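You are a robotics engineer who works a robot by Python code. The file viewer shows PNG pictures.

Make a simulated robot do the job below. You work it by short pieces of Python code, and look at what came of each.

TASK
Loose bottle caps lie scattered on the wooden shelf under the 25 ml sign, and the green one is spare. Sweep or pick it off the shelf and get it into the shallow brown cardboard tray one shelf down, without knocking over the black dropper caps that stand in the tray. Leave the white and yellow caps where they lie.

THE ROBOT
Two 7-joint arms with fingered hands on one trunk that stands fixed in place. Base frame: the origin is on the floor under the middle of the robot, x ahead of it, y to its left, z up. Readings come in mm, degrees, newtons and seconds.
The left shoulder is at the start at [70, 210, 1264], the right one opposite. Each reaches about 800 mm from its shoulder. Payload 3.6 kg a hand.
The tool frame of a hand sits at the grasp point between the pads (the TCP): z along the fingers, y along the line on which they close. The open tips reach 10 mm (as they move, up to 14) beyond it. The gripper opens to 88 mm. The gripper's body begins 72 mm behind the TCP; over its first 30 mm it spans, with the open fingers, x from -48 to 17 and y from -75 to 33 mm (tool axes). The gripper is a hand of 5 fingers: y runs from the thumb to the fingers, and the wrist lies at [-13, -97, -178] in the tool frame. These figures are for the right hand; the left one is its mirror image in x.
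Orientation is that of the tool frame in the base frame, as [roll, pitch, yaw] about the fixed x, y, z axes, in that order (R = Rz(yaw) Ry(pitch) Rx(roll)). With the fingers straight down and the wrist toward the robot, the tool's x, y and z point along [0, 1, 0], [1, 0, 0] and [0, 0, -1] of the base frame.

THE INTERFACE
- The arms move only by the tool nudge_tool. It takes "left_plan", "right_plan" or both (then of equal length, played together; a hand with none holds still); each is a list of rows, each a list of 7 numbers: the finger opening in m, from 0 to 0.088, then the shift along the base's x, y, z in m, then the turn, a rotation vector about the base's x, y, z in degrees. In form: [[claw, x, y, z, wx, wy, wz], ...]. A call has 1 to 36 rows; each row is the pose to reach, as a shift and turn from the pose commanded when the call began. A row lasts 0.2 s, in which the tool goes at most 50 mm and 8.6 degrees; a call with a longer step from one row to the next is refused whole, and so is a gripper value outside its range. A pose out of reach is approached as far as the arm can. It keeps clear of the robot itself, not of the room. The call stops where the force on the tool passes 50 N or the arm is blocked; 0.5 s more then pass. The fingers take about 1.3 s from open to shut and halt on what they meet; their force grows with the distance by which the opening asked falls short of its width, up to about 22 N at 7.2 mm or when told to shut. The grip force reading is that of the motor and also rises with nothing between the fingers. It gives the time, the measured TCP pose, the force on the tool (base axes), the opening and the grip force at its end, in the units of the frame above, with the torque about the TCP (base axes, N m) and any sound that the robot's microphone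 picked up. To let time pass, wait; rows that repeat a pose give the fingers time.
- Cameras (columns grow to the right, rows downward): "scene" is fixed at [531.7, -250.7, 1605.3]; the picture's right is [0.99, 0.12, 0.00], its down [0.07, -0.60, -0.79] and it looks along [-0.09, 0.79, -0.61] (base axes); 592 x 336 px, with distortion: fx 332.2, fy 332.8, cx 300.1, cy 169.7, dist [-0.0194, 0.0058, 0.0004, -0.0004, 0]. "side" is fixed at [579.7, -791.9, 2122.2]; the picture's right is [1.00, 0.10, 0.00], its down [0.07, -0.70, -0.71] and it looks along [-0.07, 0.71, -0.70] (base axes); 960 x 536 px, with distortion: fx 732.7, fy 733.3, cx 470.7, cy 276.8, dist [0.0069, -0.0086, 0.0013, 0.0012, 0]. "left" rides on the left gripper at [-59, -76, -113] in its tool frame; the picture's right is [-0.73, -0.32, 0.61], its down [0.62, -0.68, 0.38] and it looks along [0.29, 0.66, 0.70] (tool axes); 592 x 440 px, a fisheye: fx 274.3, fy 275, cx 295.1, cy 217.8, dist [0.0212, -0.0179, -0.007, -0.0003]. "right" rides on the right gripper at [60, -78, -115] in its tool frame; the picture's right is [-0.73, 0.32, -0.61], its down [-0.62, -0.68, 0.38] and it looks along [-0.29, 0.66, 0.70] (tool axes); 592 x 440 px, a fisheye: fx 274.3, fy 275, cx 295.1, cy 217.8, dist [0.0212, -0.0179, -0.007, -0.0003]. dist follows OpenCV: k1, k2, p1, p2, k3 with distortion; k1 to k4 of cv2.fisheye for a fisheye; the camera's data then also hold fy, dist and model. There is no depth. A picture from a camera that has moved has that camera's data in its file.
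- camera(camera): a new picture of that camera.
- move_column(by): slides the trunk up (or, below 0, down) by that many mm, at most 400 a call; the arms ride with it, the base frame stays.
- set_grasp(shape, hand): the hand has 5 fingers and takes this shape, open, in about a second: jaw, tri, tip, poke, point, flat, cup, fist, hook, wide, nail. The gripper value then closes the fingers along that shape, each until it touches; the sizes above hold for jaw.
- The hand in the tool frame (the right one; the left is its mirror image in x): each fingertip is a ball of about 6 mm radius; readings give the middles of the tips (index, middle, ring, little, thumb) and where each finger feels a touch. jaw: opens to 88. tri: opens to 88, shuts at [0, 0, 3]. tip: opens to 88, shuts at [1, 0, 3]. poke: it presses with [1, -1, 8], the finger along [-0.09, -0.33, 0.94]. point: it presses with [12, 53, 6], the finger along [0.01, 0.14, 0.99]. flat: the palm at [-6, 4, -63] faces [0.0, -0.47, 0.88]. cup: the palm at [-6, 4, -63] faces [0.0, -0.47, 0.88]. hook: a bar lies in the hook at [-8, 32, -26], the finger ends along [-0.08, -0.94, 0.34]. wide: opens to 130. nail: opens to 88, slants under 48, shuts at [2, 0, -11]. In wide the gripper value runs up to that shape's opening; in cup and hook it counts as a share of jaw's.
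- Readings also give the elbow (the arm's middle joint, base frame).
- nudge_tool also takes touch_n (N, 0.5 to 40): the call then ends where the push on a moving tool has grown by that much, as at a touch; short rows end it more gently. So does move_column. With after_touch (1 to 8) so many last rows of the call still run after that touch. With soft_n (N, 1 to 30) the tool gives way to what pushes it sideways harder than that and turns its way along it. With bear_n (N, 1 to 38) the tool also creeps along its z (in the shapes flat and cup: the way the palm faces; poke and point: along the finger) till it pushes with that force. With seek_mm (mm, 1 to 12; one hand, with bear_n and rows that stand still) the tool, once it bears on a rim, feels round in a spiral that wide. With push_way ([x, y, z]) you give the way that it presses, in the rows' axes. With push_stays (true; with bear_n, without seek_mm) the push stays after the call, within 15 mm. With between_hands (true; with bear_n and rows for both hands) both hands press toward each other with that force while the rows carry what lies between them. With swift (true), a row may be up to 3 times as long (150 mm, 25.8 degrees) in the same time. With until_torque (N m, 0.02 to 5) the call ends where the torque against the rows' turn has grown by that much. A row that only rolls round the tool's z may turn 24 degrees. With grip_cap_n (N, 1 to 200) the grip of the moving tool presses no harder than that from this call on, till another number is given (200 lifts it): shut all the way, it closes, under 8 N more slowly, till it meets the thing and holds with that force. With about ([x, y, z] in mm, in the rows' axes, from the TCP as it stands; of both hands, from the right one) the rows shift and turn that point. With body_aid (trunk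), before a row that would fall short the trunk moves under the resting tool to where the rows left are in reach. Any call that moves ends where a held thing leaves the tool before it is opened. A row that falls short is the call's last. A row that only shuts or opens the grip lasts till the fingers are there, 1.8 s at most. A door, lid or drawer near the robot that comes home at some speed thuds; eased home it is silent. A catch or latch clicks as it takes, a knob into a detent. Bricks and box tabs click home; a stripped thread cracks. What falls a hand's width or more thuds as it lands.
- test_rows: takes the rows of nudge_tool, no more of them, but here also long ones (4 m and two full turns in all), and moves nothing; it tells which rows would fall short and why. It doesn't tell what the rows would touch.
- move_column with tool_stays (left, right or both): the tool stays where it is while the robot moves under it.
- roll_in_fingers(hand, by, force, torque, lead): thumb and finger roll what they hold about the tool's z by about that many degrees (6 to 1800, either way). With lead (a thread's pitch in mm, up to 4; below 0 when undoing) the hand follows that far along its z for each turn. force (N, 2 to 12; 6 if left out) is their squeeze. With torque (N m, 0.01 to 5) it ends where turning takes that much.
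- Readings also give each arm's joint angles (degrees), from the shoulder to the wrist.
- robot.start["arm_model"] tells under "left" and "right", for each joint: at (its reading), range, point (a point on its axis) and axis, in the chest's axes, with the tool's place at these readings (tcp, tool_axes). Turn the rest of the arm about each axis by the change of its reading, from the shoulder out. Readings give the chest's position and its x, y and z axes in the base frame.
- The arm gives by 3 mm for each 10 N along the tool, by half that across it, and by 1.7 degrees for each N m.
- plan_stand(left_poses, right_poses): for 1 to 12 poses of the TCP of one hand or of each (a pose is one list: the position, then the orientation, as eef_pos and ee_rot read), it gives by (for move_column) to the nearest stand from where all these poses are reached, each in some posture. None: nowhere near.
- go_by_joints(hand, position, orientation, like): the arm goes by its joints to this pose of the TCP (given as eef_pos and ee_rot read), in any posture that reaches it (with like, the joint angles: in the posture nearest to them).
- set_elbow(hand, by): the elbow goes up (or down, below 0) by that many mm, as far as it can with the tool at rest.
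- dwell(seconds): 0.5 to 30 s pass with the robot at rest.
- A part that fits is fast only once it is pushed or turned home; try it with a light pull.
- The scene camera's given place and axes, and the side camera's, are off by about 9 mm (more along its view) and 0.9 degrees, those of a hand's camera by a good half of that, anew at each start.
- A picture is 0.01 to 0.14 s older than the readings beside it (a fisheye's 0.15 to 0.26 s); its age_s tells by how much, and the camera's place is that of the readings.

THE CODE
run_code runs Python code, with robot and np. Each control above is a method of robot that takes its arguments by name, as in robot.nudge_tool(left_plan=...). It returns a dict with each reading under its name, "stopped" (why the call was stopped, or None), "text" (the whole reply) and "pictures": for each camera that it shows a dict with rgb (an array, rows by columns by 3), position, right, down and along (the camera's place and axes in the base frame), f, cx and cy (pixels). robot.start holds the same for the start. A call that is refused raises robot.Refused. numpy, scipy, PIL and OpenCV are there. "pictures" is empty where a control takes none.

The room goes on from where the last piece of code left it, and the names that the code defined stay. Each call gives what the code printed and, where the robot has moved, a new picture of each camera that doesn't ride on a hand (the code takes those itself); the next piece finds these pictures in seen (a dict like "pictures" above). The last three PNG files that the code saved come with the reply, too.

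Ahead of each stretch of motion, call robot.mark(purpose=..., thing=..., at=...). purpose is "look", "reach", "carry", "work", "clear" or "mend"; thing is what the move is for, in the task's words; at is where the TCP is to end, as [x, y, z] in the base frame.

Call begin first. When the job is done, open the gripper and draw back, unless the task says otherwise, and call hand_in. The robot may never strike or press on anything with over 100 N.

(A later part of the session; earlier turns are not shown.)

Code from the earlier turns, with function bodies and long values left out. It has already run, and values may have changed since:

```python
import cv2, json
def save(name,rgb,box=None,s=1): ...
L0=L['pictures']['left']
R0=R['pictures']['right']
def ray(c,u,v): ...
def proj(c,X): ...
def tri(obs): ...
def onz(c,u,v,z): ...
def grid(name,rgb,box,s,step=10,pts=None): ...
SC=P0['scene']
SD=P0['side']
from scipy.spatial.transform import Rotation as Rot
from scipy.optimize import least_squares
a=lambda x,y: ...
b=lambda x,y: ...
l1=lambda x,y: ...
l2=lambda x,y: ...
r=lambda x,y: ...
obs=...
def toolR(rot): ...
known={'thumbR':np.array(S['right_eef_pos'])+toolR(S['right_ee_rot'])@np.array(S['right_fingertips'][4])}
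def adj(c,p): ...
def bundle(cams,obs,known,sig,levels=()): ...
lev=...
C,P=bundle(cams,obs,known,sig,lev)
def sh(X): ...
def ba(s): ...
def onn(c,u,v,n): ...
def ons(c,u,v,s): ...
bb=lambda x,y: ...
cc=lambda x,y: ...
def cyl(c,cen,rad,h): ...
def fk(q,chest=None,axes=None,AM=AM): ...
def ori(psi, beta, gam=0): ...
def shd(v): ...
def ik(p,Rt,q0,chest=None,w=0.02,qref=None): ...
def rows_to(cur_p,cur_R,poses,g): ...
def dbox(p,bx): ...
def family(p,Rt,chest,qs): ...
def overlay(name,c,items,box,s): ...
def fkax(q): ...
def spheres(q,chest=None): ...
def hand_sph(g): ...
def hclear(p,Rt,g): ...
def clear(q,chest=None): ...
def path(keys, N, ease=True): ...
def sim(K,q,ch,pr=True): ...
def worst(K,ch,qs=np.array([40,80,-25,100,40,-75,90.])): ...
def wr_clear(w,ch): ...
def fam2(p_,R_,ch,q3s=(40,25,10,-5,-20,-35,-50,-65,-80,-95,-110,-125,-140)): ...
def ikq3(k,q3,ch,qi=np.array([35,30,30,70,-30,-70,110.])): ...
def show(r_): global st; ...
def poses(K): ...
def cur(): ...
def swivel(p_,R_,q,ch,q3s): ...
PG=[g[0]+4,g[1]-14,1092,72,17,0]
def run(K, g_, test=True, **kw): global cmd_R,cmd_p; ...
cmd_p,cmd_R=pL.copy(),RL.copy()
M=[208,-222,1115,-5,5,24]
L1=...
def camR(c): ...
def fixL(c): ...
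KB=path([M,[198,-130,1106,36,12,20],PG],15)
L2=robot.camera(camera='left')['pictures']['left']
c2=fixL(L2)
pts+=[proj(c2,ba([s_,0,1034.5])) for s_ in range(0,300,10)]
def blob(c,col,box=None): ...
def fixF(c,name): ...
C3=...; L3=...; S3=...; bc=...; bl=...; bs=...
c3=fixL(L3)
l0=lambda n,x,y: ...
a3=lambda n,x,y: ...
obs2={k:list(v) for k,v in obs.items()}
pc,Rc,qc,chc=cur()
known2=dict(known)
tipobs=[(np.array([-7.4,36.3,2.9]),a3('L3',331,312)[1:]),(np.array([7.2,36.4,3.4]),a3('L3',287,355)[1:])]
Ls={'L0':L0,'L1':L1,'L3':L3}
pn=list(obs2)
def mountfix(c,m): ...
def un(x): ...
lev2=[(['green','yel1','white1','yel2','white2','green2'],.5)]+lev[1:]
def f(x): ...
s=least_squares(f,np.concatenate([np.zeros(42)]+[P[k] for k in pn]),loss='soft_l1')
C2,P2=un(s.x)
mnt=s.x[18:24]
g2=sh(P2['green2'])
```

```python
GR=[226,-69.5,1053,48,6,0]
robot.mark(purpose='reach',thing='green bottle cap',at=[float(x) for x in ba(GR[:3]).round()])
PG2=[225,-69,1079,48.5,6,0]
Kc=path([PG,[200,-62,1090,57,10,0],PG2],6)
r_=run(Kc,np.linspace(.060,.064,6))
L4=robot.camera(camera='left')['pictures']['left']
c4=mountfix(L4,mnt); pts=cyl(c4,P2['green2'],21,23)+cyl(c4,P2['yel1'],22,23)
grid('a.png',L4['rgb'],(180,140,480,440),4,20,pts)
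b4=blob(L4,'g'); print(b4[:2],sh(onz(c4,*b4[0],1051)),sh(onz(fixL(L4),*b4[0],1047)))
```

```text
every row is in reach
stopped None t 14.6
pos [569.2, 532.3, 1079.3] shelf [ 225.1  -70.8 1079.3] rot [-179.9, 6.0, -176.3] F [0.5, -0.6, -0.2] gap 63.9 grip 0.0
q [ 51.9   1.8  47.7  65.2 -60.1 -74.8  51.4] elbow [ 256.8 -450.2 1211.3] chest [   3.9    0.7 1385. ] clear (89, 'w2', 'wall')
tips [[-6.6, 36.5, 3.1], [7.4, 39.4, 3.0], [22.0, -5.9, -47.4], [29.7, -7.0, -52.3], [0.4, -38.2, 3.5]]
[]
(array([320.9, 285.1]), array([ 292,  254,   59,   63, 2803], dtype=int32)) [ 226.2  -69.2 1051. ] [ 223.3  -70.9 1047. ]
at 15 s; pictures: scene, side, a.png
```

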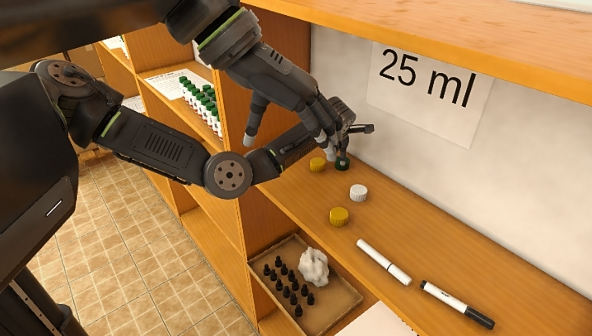

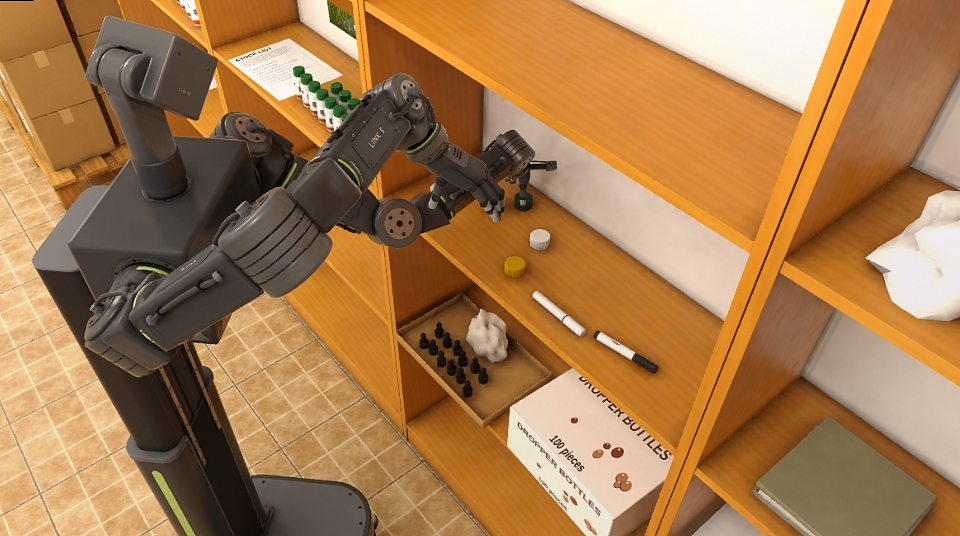

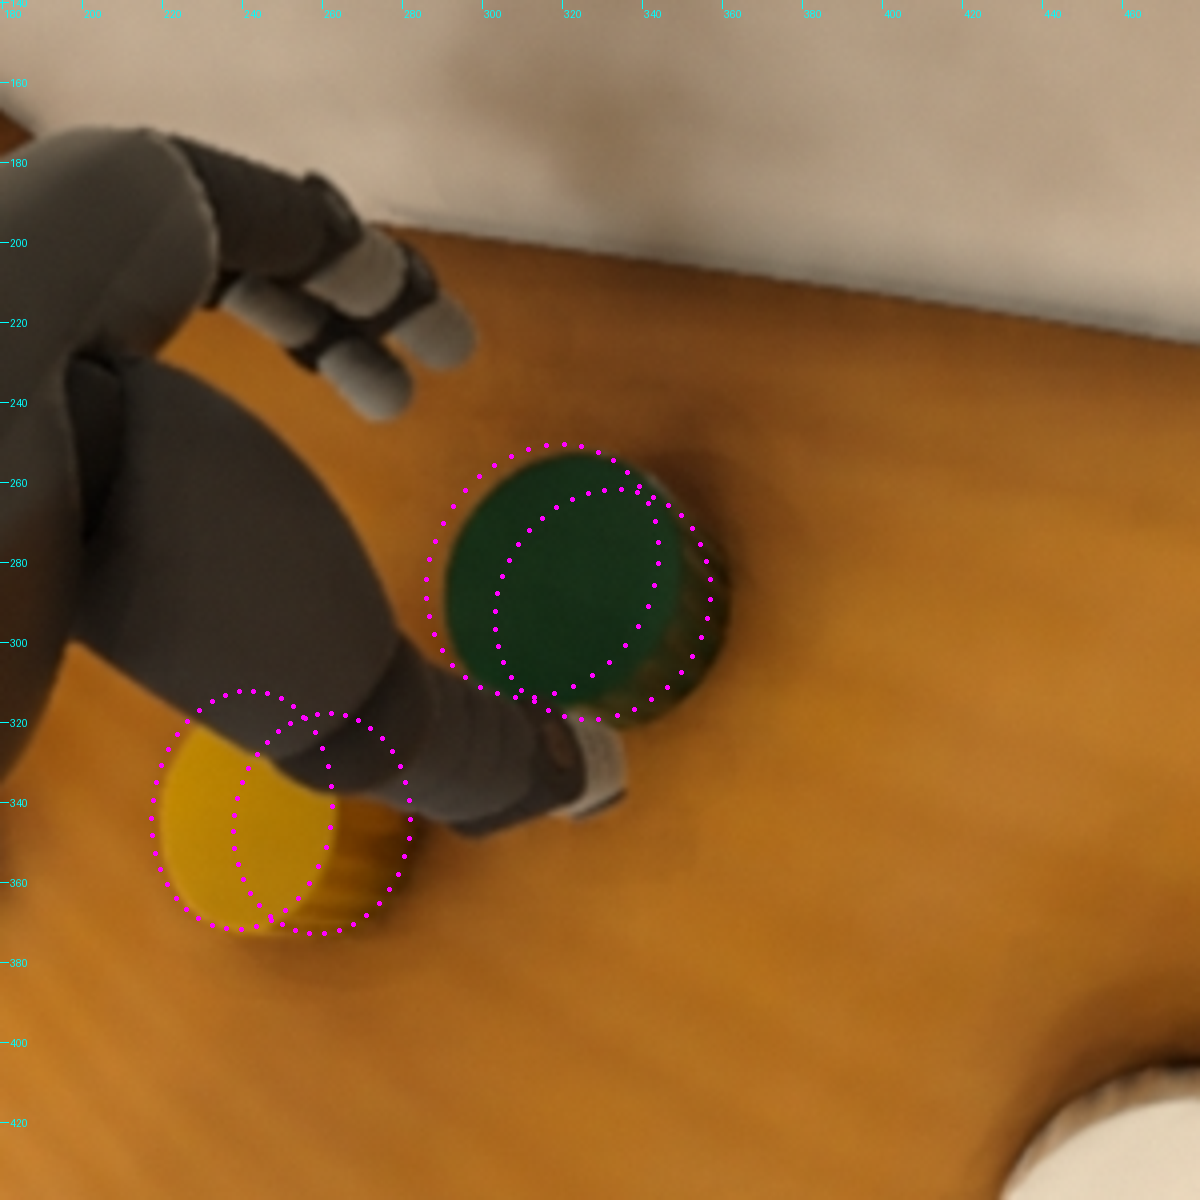

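```python
for fx_ in (lambda c:mountfix(c,mnt),fixL,lambda c:c):
    X,e=tri([(fx_(L3),367.8,396.9),(fx_(L4),*b4[0])]); print(sh(X),e, sh(onz(fx_(L4),*b4[0],1060)))
```

```text
[ 227.1  -69.5 1052.6] [0.2, 0.2] [ 231.6  -70.1 1060. ]
[ 224.6  -71.2 1049.2] [0.0, 0.0] [ 231.1  -72.3 1060. ]
[ 221.2  -70.4 1044.9] [0.4, 0.4] [ 230.4  -71.5 1060. ]
at 15 s; pictures: none, as the robot has not moved
```

```python
GR=[226.5,-69.3,1051.5,48,6,0]
Kd=list(path([PG2,GR],4))+[np.array(GR,float)]
r_=run(np.array(Kd),[.064,.063,.062,.060,0.0],test=False,grip_cap_n=10)
print(r_['text'][:900])
L5=robot.camera(camera='left')['pictures']['left']
grid('a.png',L5['rgb'],(180,140,480,440),4,20)
```

```text
stopped None t 17.3
pos [570.3, 531.4, 1052.3] shelf [ 226.5  -70.7 1052.3] rot [-179.8, 6.0, -176.7] F [0.0, -0.3, 0.0] gap 34.9 grip 10.1
q [ 50.2   2.2  48.1  62.  -59.5 -71.9  53.9] elbow [ 248.4 -452.8 1206.1] chest [   3.9    0.9 1385. ] clear (89, 'w2', 'wall')
tips [[-6.9, 23.0, 2.7], [7.1, 22.4, 2.8], [20.8, -6.0, -49.8], [30.3, -7.5, -54.3], [-0.4, -26.1, 1.8]]
['left_touch: [[-5.7, 19.6, 3.0], [5.8, 18.9, 2.2], -, -, [-1.6, -22.1, 2.8]]']
time: 17.3
left_eef_pos: [570.3, 531.4, 1052.3]
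left_ee_rot: [-179.8, 6.0, -176.7]
left_contact_force: [0.0, -0.3, 0.0]
left_ft_torque: [0.01, 0.01, 0.0]
left_finger_gap: 34.9
left_grip_force: 10.1
left_shape: tri
left_fingertips: [[-6.9, 23.0, 2.7], [7.1, 22.4, 2.8], [20.8, -6.0, -49.8], [30.3, -7.5, -54.3], [-0.4, -26.1, 1.8]]
left_touch: [[-5.7, 19.6, 3.0], [5.8, 18.9, 2.2], -, -, [-1.6, -22.1, 2.8]]
left_joint angles: [50.2, 2.2, 48.1, 62.0, -59.5, -71.9, 53.9]
left_elbow: [316.5, 244.9, 1206.1]
right_eef_pos: [485.4, 65.7, 1409.9]
right_ee_rot: [-180.0, 0.0, 90.0]
right_contact_force: [0.4, 0.1, 0.3]
right_ft_torque: [0.01, -0.03, 0.02]
right_finger_gap: 87.6
right_grip_force: 0.0
right_shape: jaw
right_fingertips: [[4.2, 49.1, 2.1], [-8.8, 49.4, 3.6], [-24.0, 49.5, -0.5], [-36.7, 47.9, -15.8], [0.7, -50.0, 0.8]]
right_joint angles: [131.3, 9.0, -99.7, 92.3, 93.8, -80.8, 82.6]
right
at 17 s; pictures: scene, side, a.png
```

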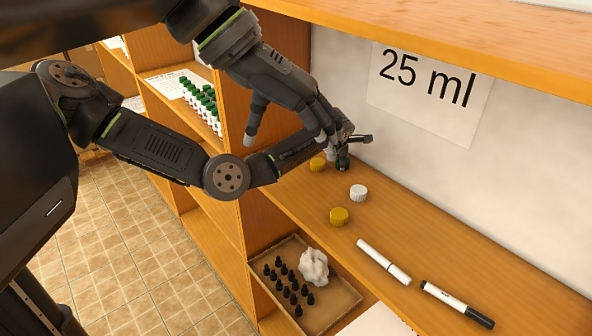

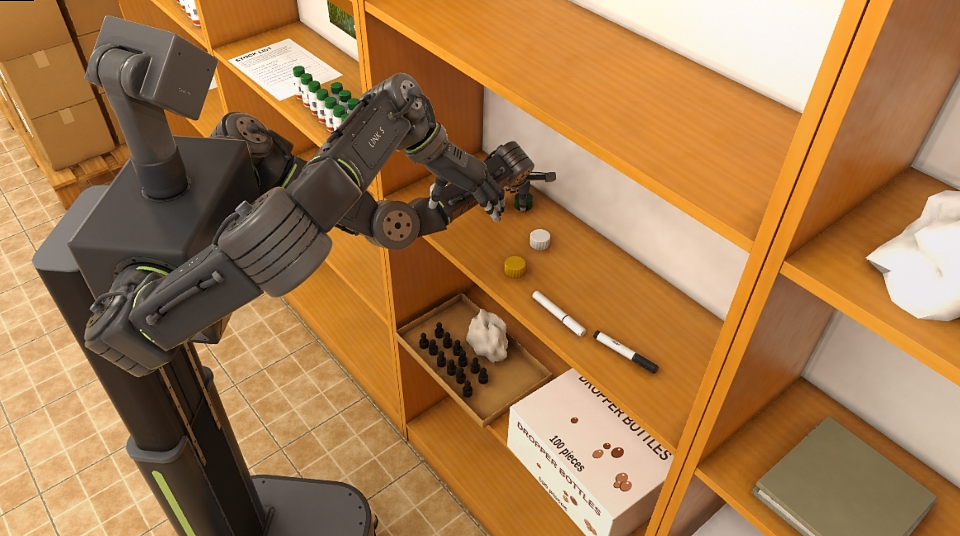

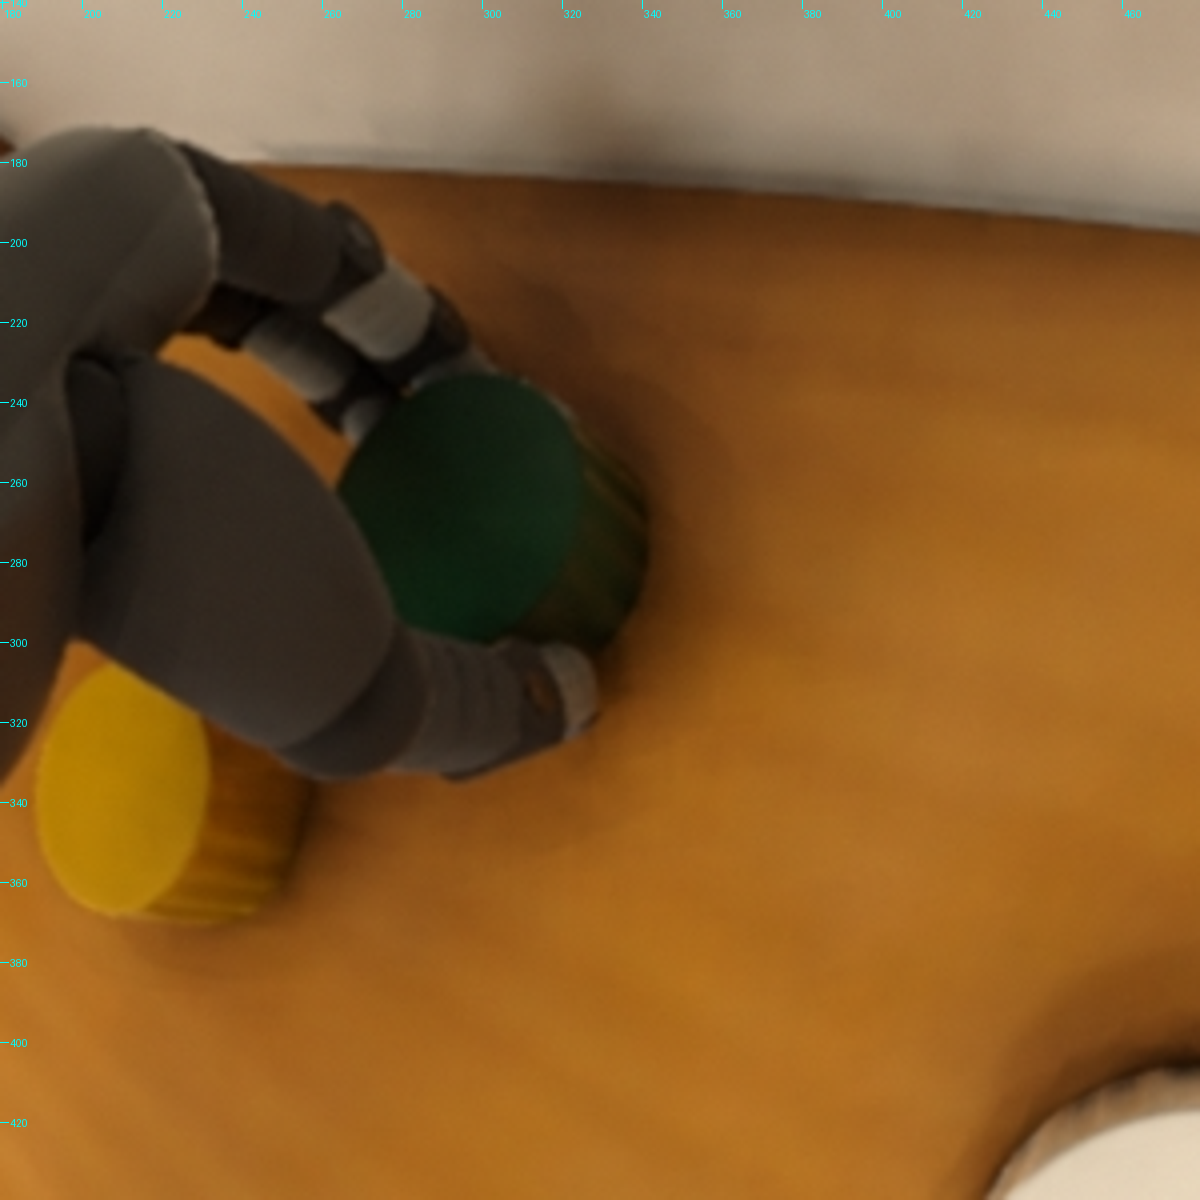

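```python
pc,Rc,qc,chc=cur()
E=[385,-385,1070,-32,4,18]
KE=path([GR,[229,-78,1095,44,6,4],[290,-210,1112,5,5,20],[365,-345,1100,-26,4,20],E],20)
qE=sim(KE,qc,chc)
print(robot.test_rows(left_plan=rows_to(cmd_p,cmd_R,poses(KE),0.))['text'])
chD=chc-[0,0,330]; E2=list(E);E2[2]-=330
PL=[345,-170,600,-5,6,0]
KP=path([E2,[355,-250,690,-15,5,8],[346,-178,635,-6,6,1],PL],14)
qP=sim(KP,qE,chD); sim([np.array([345,-170,568,-5,6,0.])],qP,chD)
```

```text
[ 226.5  -69.8 1057.4   47.7    6.     0.4] [ 51.   3.  48.  61. -60. -72.  54.] 0.0 [ 250. -449. 1207.] (85, 'w2', 'wall')
[ 227.   -71.7 1072.6   46.7    6.     1.6] [ 51.   2.  47.  64. -60. -73.  52.] 0.0 [ 255. -453. 1207.] (89, 'w2', 'wall')
[ 228.3  -75.9 1091.6   44.9    6.     3.3] [ 50.   0.  46.  69. -60. -74.  48.] 0.0 [ 261. -459. 1205.] (97, 'w2', 'wall')
[ 231.3  -84.5 1098.5   41.5    6.     5.8] [ 48.  -2.  44.  74. -59. -73.  44.] 0.0 [ 265. -474. 1195.] (111, 'w2', 'wall')
[ 237.4  -99.1 1102.9   36.6    5.9    8.8] [ 44.  -5.  43.  82. -57. -71.  39.] 0.0 [ 268. -495. 1179.] (133, 'w2', 'wall')
[ 245.9 -118.2 1106.4   30.7    5.7   12. ] [ 39.  -9.  40.  90. -54. -69.  34.] 0.0 [ 269. -521. 1162.] (138, 'fore', 'shelf')
[ 256.2 -140.4 1109.    24.2    5.6   15.1] [ 34. -12.  38.  98. -50. -67.  28.] 0.0 [ 266. -550. 1146.] (137, 'w2', 'shelf')
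[ 267.5 -164.2 1110.7   17.4    5.4   17.6] [ 29. -15.  35. 105. -46. -65.  22.] 0.0 [ 260. -578. 1132.] (135, 'w2', 'shelf')
[ 279.2 -188.2 1111.7   10.8    5.2   19.4] [ 23. -17.  32. 111. -40. -65.  17.] 0.0 [ 251. -603. 1121.] (133, 'w2', 'shelf')
[ 290.5 -210.9 1112.     4.8    5.    20. ] [ 19. -18.  29. 116. -35. -65.  12.] 0.0 [ 242. -623. 1113.] (133, 'w2', 'shelf')
[ 302.5 -233.7 1111.6   -1.1    4.8   20. ] [ 15. -19.  26. 120. -30. -66.   8.] 0.0 [ 233. -640. 1108.] (136, 'w2', 'shelf')
[ 316.  -257.9 1110.4   -7.1    4.6   20. ] [ 11. -20.  23. 124. -26. -67.   4.] 0.0 [ 223. -657. 1103.] (140, 'w2', 'shelf')
[ 330.2 -282.6 1108.6  -13.     4.3   20. ] [  7. -20.  20. 127. -22. -67.   1.] 0.0 [ 213. -674. 1099.] (146, 'w2', 'shelf')
[ 344.3 -307.2 1105.9  -18.6    4.1   20. ] [  4. -21.  17. 129. -18. -67.  -2.] 0.0 [ 203. -690. 1097.] (153, 'w2', 'shelf')
[ 357.5 -330.8 1102.5  -23.4    4.    20. ] [ -0. -21.  14. 131. -16. -67.  -4.] 0.0 [ 194. -705. 1097.] (161, 'w2', 'shelf')
[ 368.  -350.7 1098.2  -27.     4.    19.9] [ -3. -22.  11. 133. -15. -66.  -5.] 0.0 [ 186. -718. 1097.] (167, 'w2', 'shelf')
[ 375.4 -365.4 1088.7  -29.3    4.    19.3] [ -5. -22.   9. 132. -14. -65.  -6.] 0.0 [ 179. -729. 1098.] (168, 'w2', 'shelf')
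[ 380.5 -375.8 1079.   -30.8    4.    18.6] [ -7. -22.   8. 132. -13. -64.  -6.] 0.0 [ 174. -736. 1099.] (167, 'w2', 'shelf')
[ 383.7 -382.3 1072.7  -31.7    4.    18.2] [ -8. -22.   7. 131. -13. -63.  -7.] 0.0 [ 171. -741. 1099.] (167, 'w2', 'shelf')
[ 385. -385. 1070.  -32.    4.   18.] [ -9. -22.   7. 131. -13. -63.  -7.] 0.0 [ 170. -742. 1099.] (167, 'w2', 'shelf')
every row is in reach
left fingertips at the last pose, as now bent (base frame): [[483.0, 194.0, 1077.0], [479.0, 208.0, 1075.0], [433.0, 214.0, 1116.0], [429.0, 223.0, 1119.0], [436.0, 190.0, 1062.0]]
[ 383.4 -379.2  738.9  -31.3    4.    17.6] [ -8. -22.   7. 130. -13. -63.  -6.] 0.0 [ 172. -738.  769.] (181, 'w2', 'shelf')
[ 379.5 -364.2  735.6  -29.4    4.1   16.7] [ -5. -22.  10. 129. -13. -64.  -5.] 0.0 [ 178. -726.  767.] (170, 'wrist', 'shelf')
[ 373.8 -341.8  729.4  -26.5    4.2   15.1] [ -1. -20.  13. 125. -14. -66.  -4.] 0.0 [ 186. -707.  765.] (155, 'wrist', 'shelf')
[ 368.4 -318.8  721.5  -23.6    4.4   13.5] [  2. -19.  16. 121. -14. -67.  -2.] 0.0 [ 193. -687.  764.] (141, 'wrist', 'shelf')
[ 363.5 -296.4  712.4  -20.8    4.6   11.8] [  6. -17.  19. 117. -15. -67.  -1.] 0.0 [ 200. -668.  764.] (130, 'wrist', 'shelf')
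[ 359.2 -274.7  702.5  -18.1    4.8   10.1] [  9. -16.  22. 112. -15. -67.   1.] 0.0 [ 205. -649.  765.] (123, 'wrist', 'shelf')
[ 355.5 -253.5  691.8  -15.4    5.     8.3] [ 13. -14.  24. 107. -16. -67.   3.] 0.0 [ 209. -629.  768.] (119, 'wrist', 'shelf')
[ 352.4 -231.5  680.2  -12.7    5.2    6.3] [ 16. -12.  26. 101. -17. -66.   5.] 0.0 [ 214. -609.  772.] (119, 'wrist', 'shelf')
[ 349.5 -208.4  666.5   -9.8    5.6    4.1] [ 20.  -9.  28.  93. -18. -65.   8.] 0.0 [ 217. -586.  778.] (125, 'wrist', 'shelf')
[ 347.3 -188.8  650.6   -7.3    5.9    2.2] [ 23.  -7.  30.  86. -18. -63.  10.] 0.0 [ 219. -565.  784.] (119, 'w2', 'box')
[ 345.9 -177.2  633.1   -5.9    6.     0.9] [ 25.  -5.  31.  80. -19. -61.  12.] 0.0 [ 219. -552.  789.] (114, 'w2', 'box')
[ 345.3 -172.3  616.5   -5.3    6.     0.3] [ 26.  -4.  32.  75. -19. -58.  13.] 0.0 [ 217. -546.  790.] (110, 'w2', 'box')
[ 345.  -170.4  604.8   -5.     6.     0.1] [ 26.  -4.  32.  72. -19. -56.  14.] 0.0 [ 216. -543.  791.] (108, 'w2', 'box')
[ 345. -170.  600.   -5.    6.   -0.] [ 26.  -4.  32.  71. -19. -55.  14.] 0.0 [ 215. -542.  791.] (108, 'w2', 'box')
[ 345. -170.  568.   -5.    6.    0.] [ 27.  -2.  32.  64. -20. -49.  16.] 0.0 [ 211. -537.  792.] (101, 'w2', 'lower')
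at 17 s; pictures: scene, side
```

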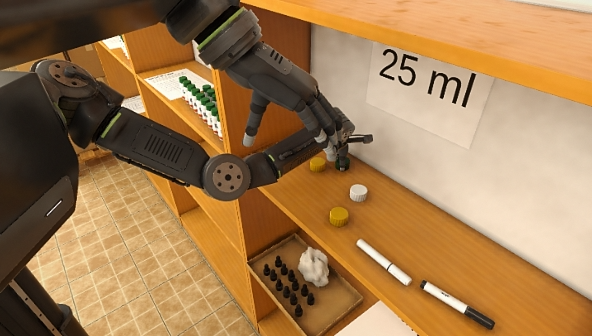

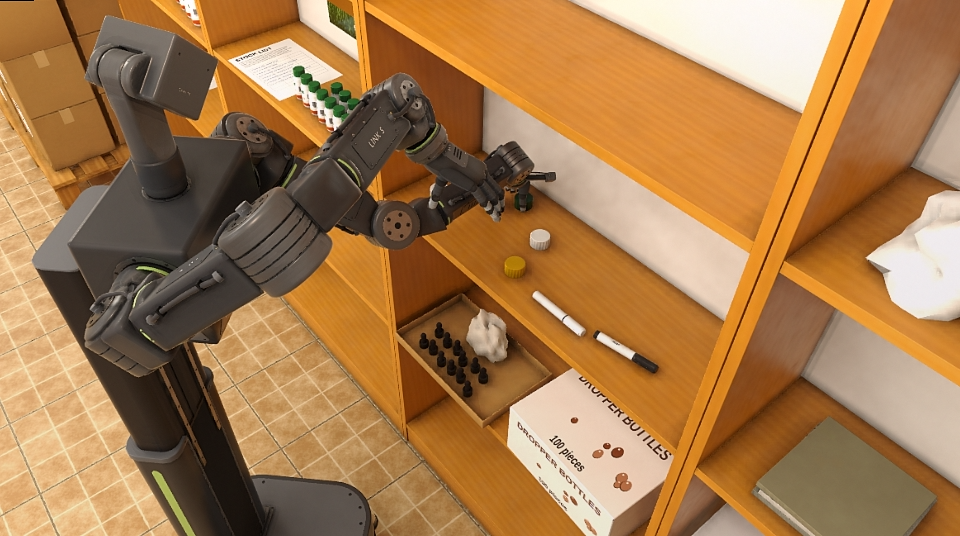

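```python
robot.mark(purpose='carry',thing='green bottle cap',at=[float(x) for x in ba([345,-170,572]).round()])
E=[375,-380,1075,-30,4,17]
KE=path([GR,[229,-78,1095,44,6,4],[285,-210,1112,6,5,19],[355,-342,1102,-24,4,19],E],19)
r_=run(KE,0.)
pc,Rc,qc,chc=cur()
ok=r_ and not r_['stopped'] and st['left_finger_gap']>30 and sh(pc)[1]<-370 and sh(st['left_elbow'])[1]<-420
print(ok)
L6=robot.camera(camera='left')['pictures']['left']; save('l0.png',L6['rgb'],s=1.5)
if ok:
    r_=robot.move_column(by=-330); show(r_); cmd_p=cmd_p-[0,0,330]
    L7=robot.camera(camera='left')['pictures']['left']; save('l.png',L7['rgb'],s=2)
```

```text
every row is in reach
stopped None t 21.8
pos [456.1, 205.6, 1077.3] shelf [ 375.1 -382.3 1077.3] rot [163.2, 4.2, 105.1] F [0.1, -0.7, 0.5] gap 33.2 grip 10.4
q [ -7.   10.8 -10.  133.3 -13.3 -75.   30.3] elbow [  51.7 -619.2 1080.8] chest [   3.1    0.6 1383.4] clear (173, 'w2', 'shelf')
tips [[-8.3, 22.0, 3.4], [6.8, 20.7, 3.2], [20.7, -4.0, -54.8], [30.8, -5.3, -58.4], [-0.4, -26.1, 1.8]]
['left_touch: [[-7.0, 19.0, 3.1], [6.6, 18.3, 4.1], -, -, [-0.8, -22.9, 2.1]]']
True
stopped None t 26.5
pos [456.5, 205.8, 749.7] shelf [ 375.2 -381.9  749.7] rot [163.2, 4.2, 105.1] F [-0.2, 0.2, -0.5] gap 33.4 grip 10.2
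q [ -7.2  11.  -10.1 133.1 -13.4 -74.7  30.7] elbow [  54.  -619.6  754.2] chest [   2.3   -0.7 1055.6] clear (178, 'w2', 'shelf')
tips [[-8.3, 22.0, 3.4], [6.8, 20.7, 3.2], [20.7, -4.0, -54.8], [30.8, -5.3, -58.4], [-0.4, -26.1, 1.8]]
['left_touch: [[-7.4, 18.4, 3.5], [6.1, 17.7, 3.1], -, -, [-0.9, -22.1, 3.2]]']
at 26 s; pictures: scene, side, l0.png, l.png
```

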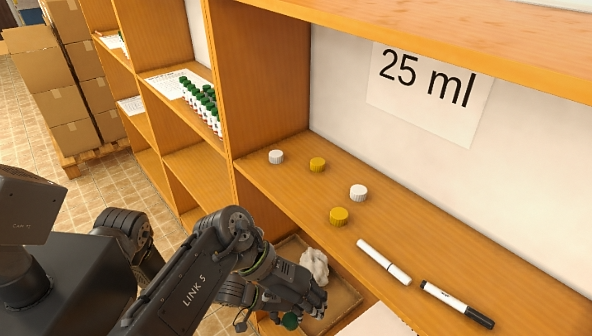

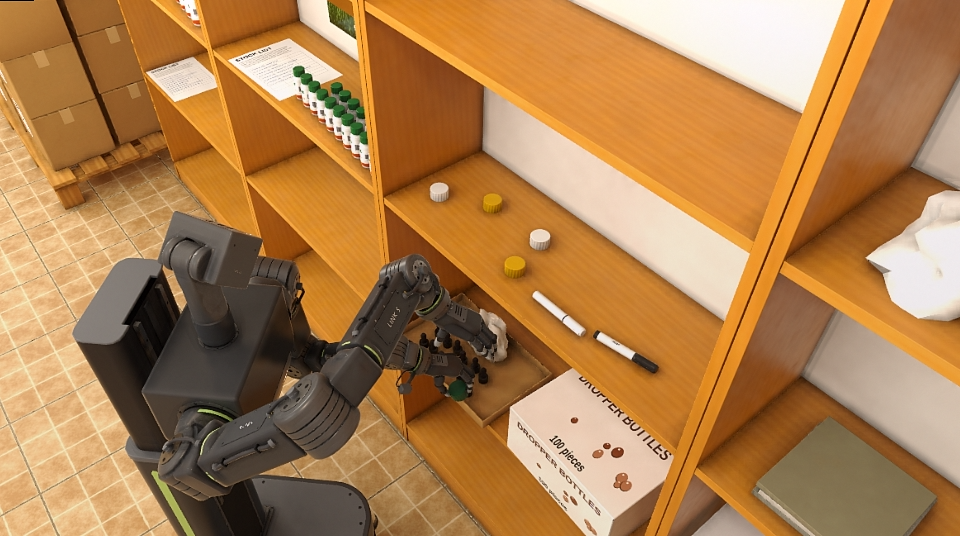

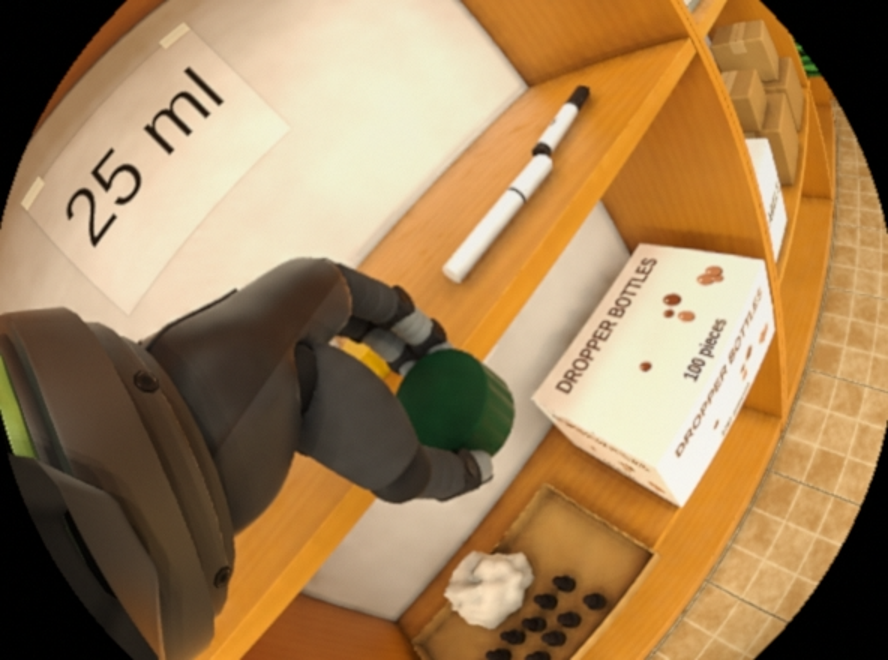

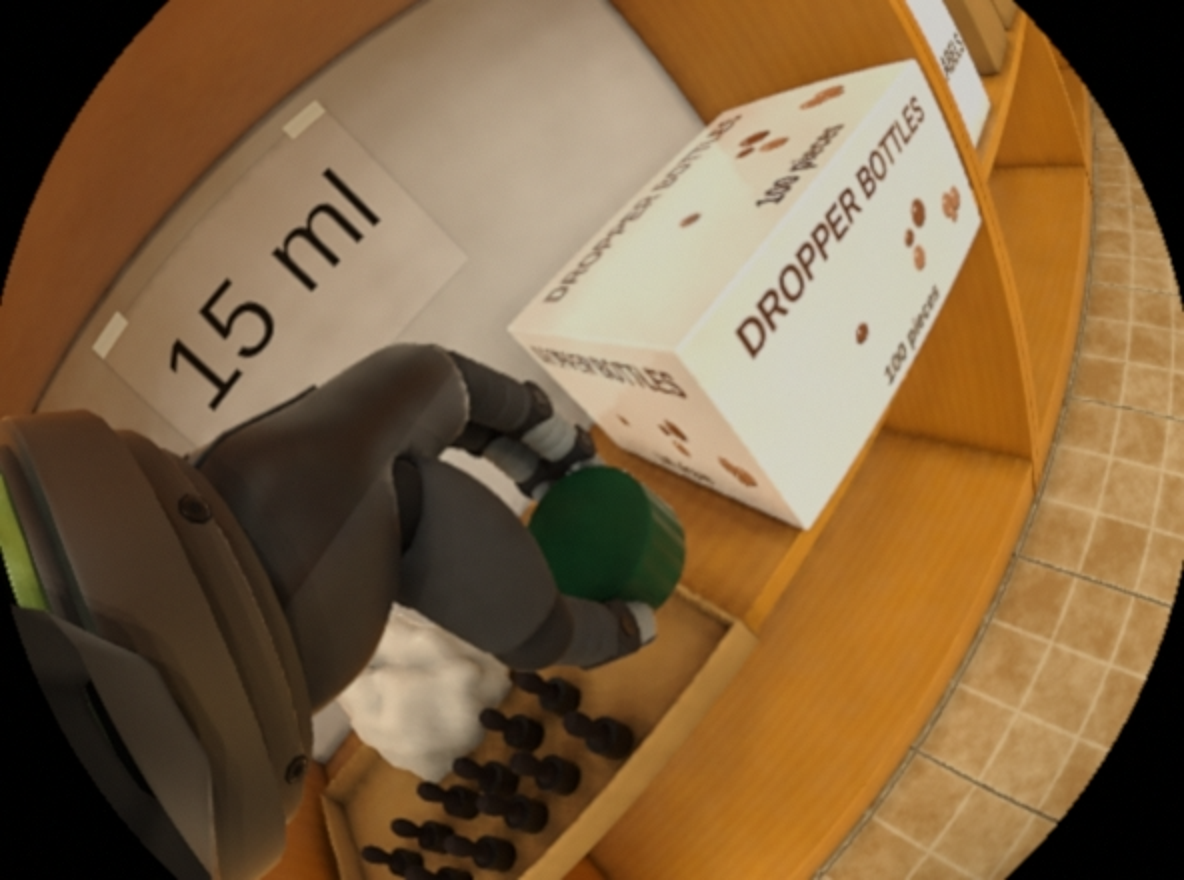

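```python
def traypts(c):
    pts=[proj(c,P2[k]) for k in('dF6','dB6','dF1','dB1','boxFLtop')]
    T=[P2[k] for k in('trayFL','trayFR','trayBR','trayBL','trayFL')]
    for i in range(4): pts+=[proj(c,T[i]+(T[i+1]-T[i])*u) for u in np.linspace(0,1,15)]
    return pts+cyl(c,ba([342,-172,567]),20.5,22)
c6=mountfix(L6,mnt);c7=mountfix(L7,mnt)
grid('a.png',L6['rgb'],(260,280,480,440),5,20,traypts(c6))
grid('b.png',L7['rgb'],(150,220,430,440),4,20,traypts(c7))
```

```text
at 26 s; pictures: a.png, b.png
```

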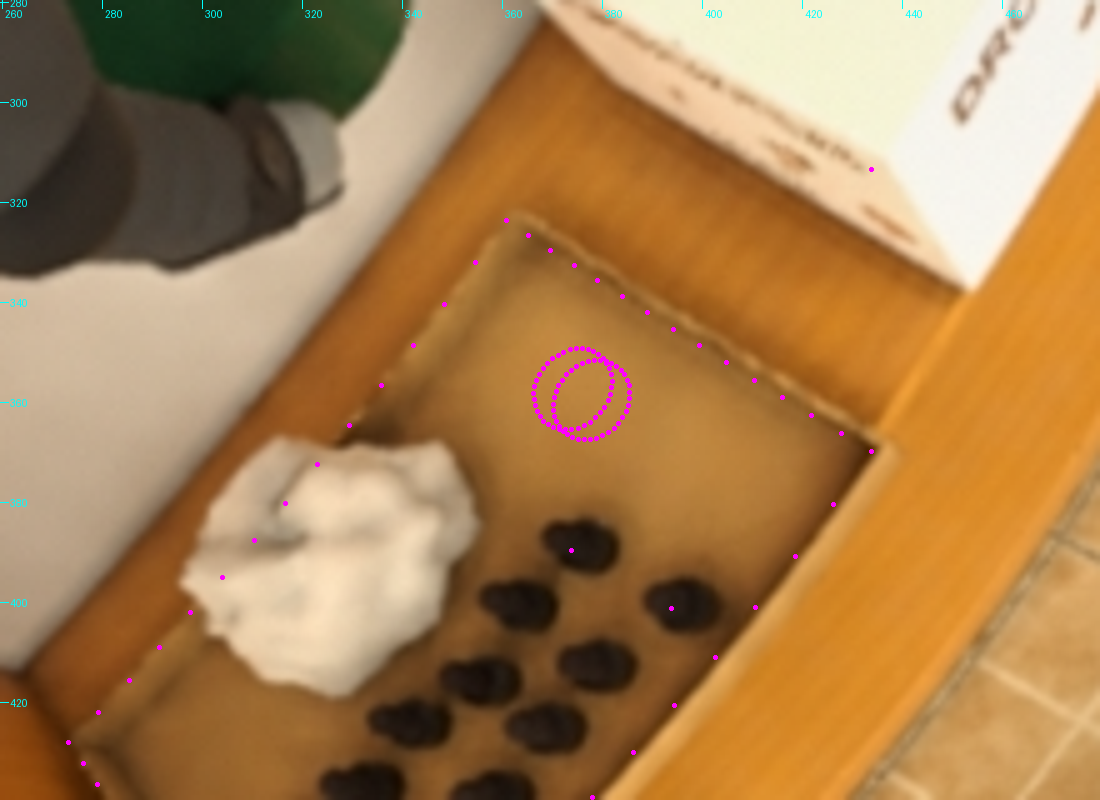

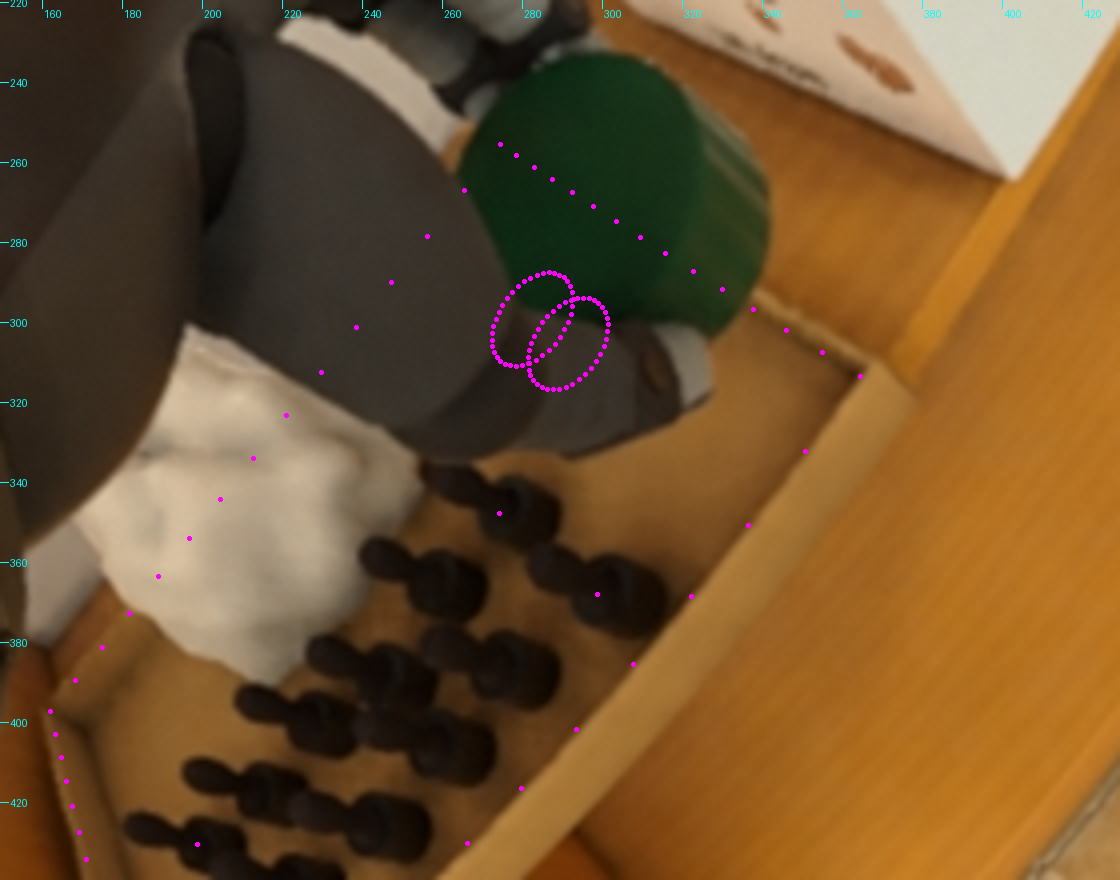

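```python
E2=list(E);E2[2]-=330
PL=[346,-166,588,-5,6,0]
KP=path([E2,[357,-255,700,-15,5,8],[347,-176,640,-6,6,1],PL],14)
r_=run(KP,0.)
L8=robot.camera(camera='left')['pictures']['left']; grid('a.png',L8['rgb'],(100,100,500,440),3,20,traypts(mountfix(L8,mnt)))
pc,Rc,qc,chc=cur()
if r_ and not r_['stopped'] and st['left_finger_gap']>30 and np.linalg.norm(sh(pc)-PL[:3])<6:
    Kt=np.array([[346,-166,z,-5,6,0] for z in np.arange(584,559,-3.)])
    r_=run(Kt,0.,test=False,touch_n=2.5); print(r_['text'][:200])
    L9=robot.camera(camera='left')['pictures']['left']; grid('b.png',L9['rgb'],(100,100,500,440),3,20)
```

```text
every row is in reach
stopped None t 29.8
pos [586.0, 377.3, 589.0] shelf [ 346.2 -168.9  589. ] rot [179.9, 6.1, 130.1] F [-0.1, -0.1, 0.0] gap 33.6 grip 9.5
q [ 20.8  12.9   6.1  69.1  -6.1 -57.   36.5] elbow [ 142.5 -505.9  787.9] chest [   3.2    1.2 1056.4] clear (106, 'w2', 'box')
tips [[-8.3, 22.0, 3.4], [6.5, 20.1, 2.5], [20.7, -4.0, -54.8], [30.8, -5.3, -58.4], [-0.4, -25.9, 1.5]]
['left_touch: [[-6.5, 18.9, 2.6], [6.1, 17.2, 3.1], -, -, [-0.6, -21.9, 2.7]]']
stopped stopped in row 7 (left hand): the force on the tool changed by as much as was asked; the commanded pose now lies on the row's line, as far along as the tool got t 31.6
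pos [586.6, 378.9, 576.5] shelf [ 345.5 -167.4  576.5] rot [179.9, 6.1, 130.1] F [0.6, -0.2, 0.8] gap 33.6 grip 9.5
q [ 21.2  12.8   6.   65.9  -6.5 -54.2  36.9] elbow [ 144.8 -505.7  786.1] chest [   3.1    1.  1056.4] clear (107, 'w2', 'box')
tips [[-8.3, 22.0, 3.4], [6.5, 20.1, 2.5], [20.7, -4.0, -54.8], [30.8, -5.3, -58.4], [-0.4, -25.2, 2.0]]
['left_touch: [[-7.3, 17.6, 3.5], [6.1, 17.2, 3.2], -, -, [-1.3, -22.1, 2.8]]']
time: 31.6
left_eef_pos: [586.6, 378.9, 576.5]
left_ee_rot: [179.9, 6.1, 130.1]
left_contact_force: [0.6, -0.2, 0.8]
left_ft_torque: [0.0, -0.01, 0.0]
left_finger_gap: 33.6
left_grip_force: 9.5
left_s
at 32 s; pictures: scene, side, a.png, b.png
```

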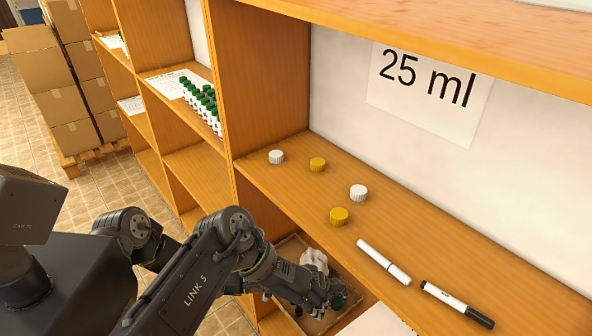

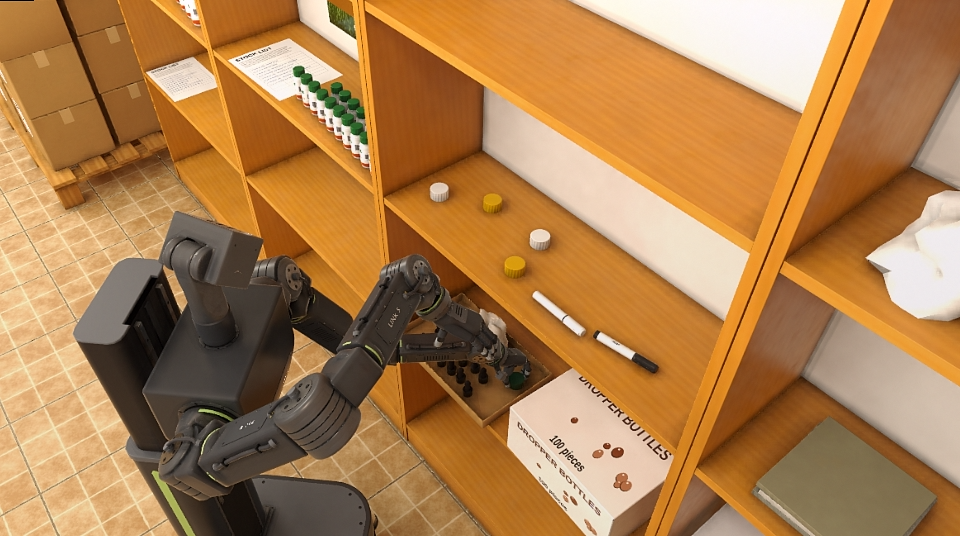

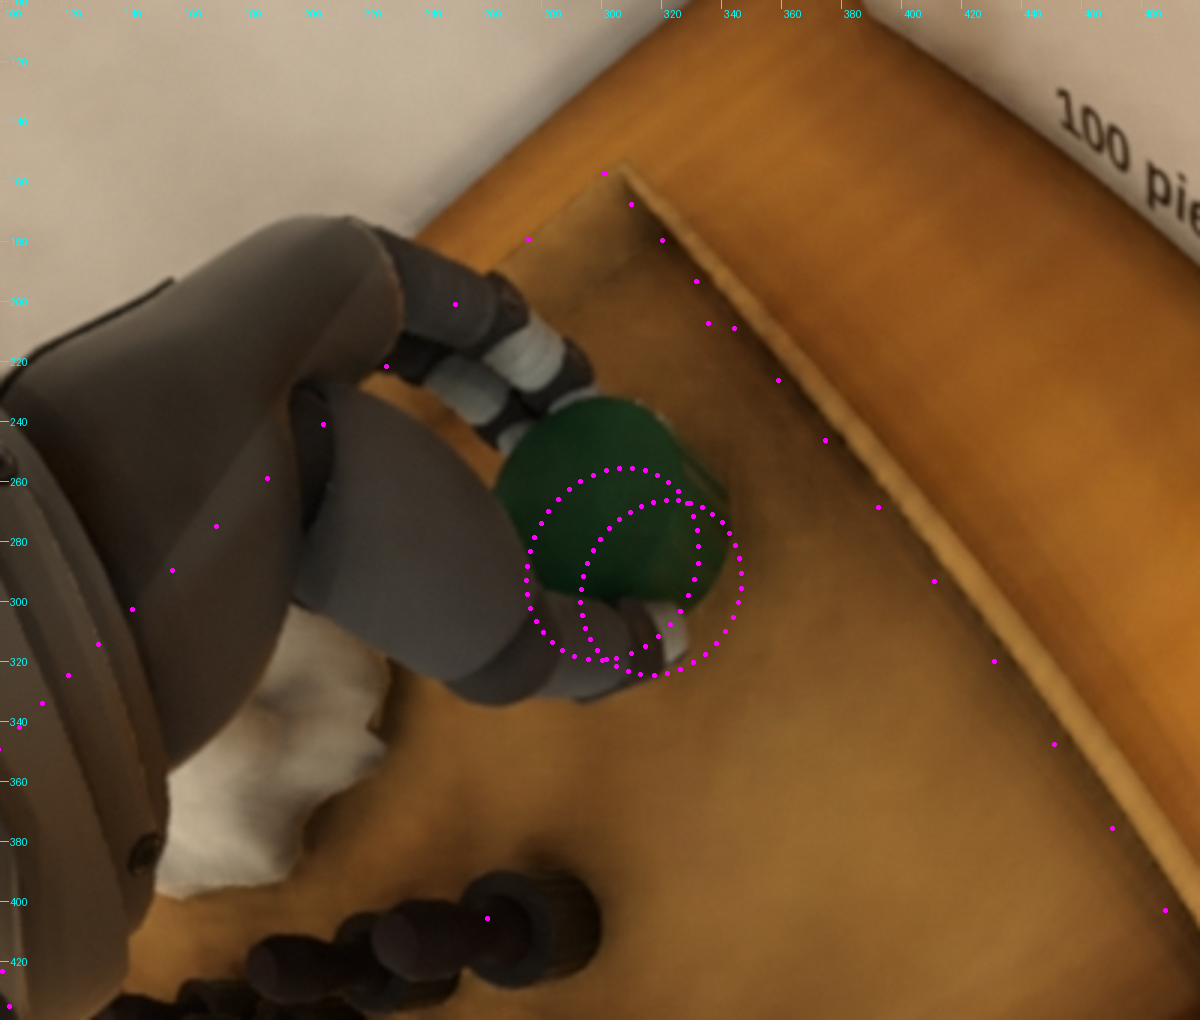

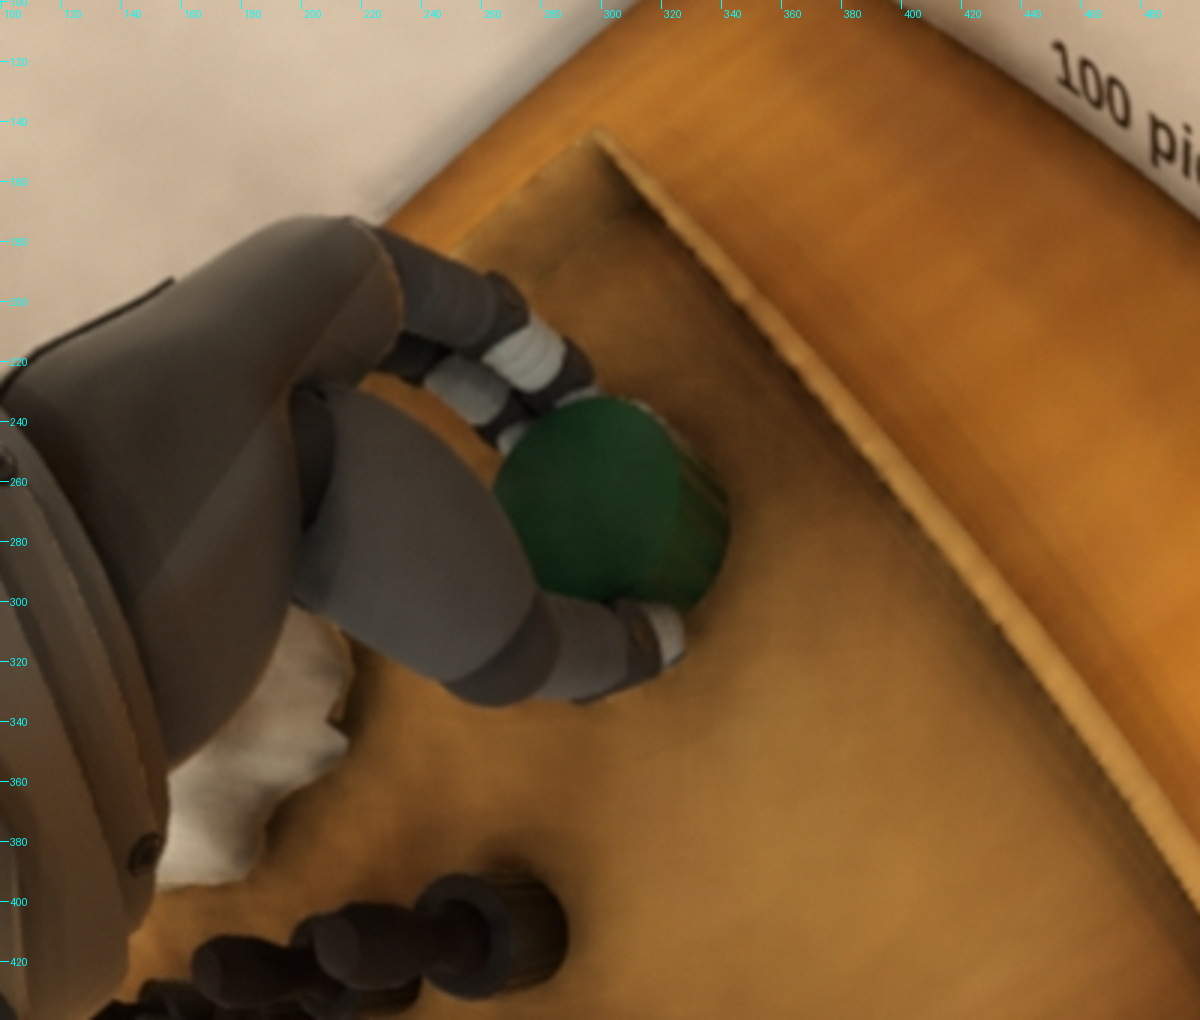

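```python
c8=mountfix(L8,mnt);c9=mountfix(L9,mnt);c5=mountfix(L5,mnt)
u3=lambda x,y:(100+x/3-.5,100+y/3-.5)
rim,e=tri([(c6,260+515/5-.5,280+211/5-.5),(c8,*u3(623,165)),(c9,*u3(597,131))]); print('rim corner',sh(rim),e)
print('floor corner',sh(onn(c9,*u3(648,208),sh(rim)[1]-2)),sh(onn(c8,*u3(665,240),sh(rim)[1]-2)))
dt,e=tri([(c7,150+436/4-.5,220+474/4-.5),(c8,*u3(400,938)),(c9,*u3(340,948))]); print('dropper tip',sh(dt),e)
print('shelf at grasp',sh(onn(c5,180+600/4,140+181/4,-2)), 'TCP was 1052.3; now',st['left_eef_pos'][2])
```

```text
rim corner [396.9 -85.4 584.8] [1.5, 1.3, 1.8]
floor corner [392.6 -87.4 557.5] [392.5 -87.4 554.4]
dropper tip [ 285.9 -227.2  610.7] [2.3, 2.6, 0.3]
shelf at grasp [ 214.9   -2.  1036.7] TCP was 1052.3; now 576.5
at 32 s; pictures: none, as the robot has not moved
```

```python
pc,Rc,qc,chc=cur(); cmd_p,cmd_R=pc.copy(),ori(-5,6,0)
s_=sh(pc); H=[*s_,-5,6,0]
OUT=[362,-360,735,-20,4,10]
robot.mark(purpose='clear',thing='green bottle cap',at=[float(x) for x in ba(OUT[:3]).round()])
KR=np.vstack([[H],path([H,[s_[0]+1,s_[1]-3,635,-5,6,0],[353,-240,700,-12,5,5],OUT],13)])
gs=[.058,.058,.058,.06]+list(np.linspace(.064,.088,10))
print(KR[:6])
r_=run(KR,gs)
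L10=robot.camera(camera='left')['pictures']['left']; save('l.png',L10['rgb'],s=2)
R10=robot.camera(camera='right')['pictures']['right']; save('r.png',R10['rgb'],s=2)
S10=robot.camera(camera='side')['pictures']['side']; save('s.png',S10['rgb'],(360,110,700,450),4)
```

```text
[[ 345.5 -167.4  576.5   -5.     6.     0. ]
 [ 345.5 -167.4  584.1   -5.     6.     0. ]
 [ 345.8 -168.   603.2   -5.     6.     0. ]
 [ 346.3 -169.7  628.7   -5.     6.     0. ]
 [ 347.3 -176.4  651.    -5.5    5.9    0.4]
 [ 349.2 -195.5  671.7   -7.6    5.6    1.9]]
every row is in reach
stopped None t 36.5
pos [462.9, 230.9, 732.4] shelf [ 362.1 -359.6  732.4] rot [170.0, 3.8, 115.4] F [0.3, -0.3, 0.5] gap 85.1 grip 0.1
q [ -3.2  -0.8  -2.3 128.2 -18.3 -80.7  24.5] elbow [ 110.4 -645.6  747.6] chest [   3.4    0.8 1056.3] clear (156, 'wrist', 'shelf')
tips [[-6.3, 48.2, 3.6], [7.7, 49.0, 4.3], [21.1, -5.9, -46.0], [30.0, -6.9, -53.1], [-0.3, -51.5, 1.0]]
[]
at 36 s; pictures: scene, side, l.png, r.png, s.png
```

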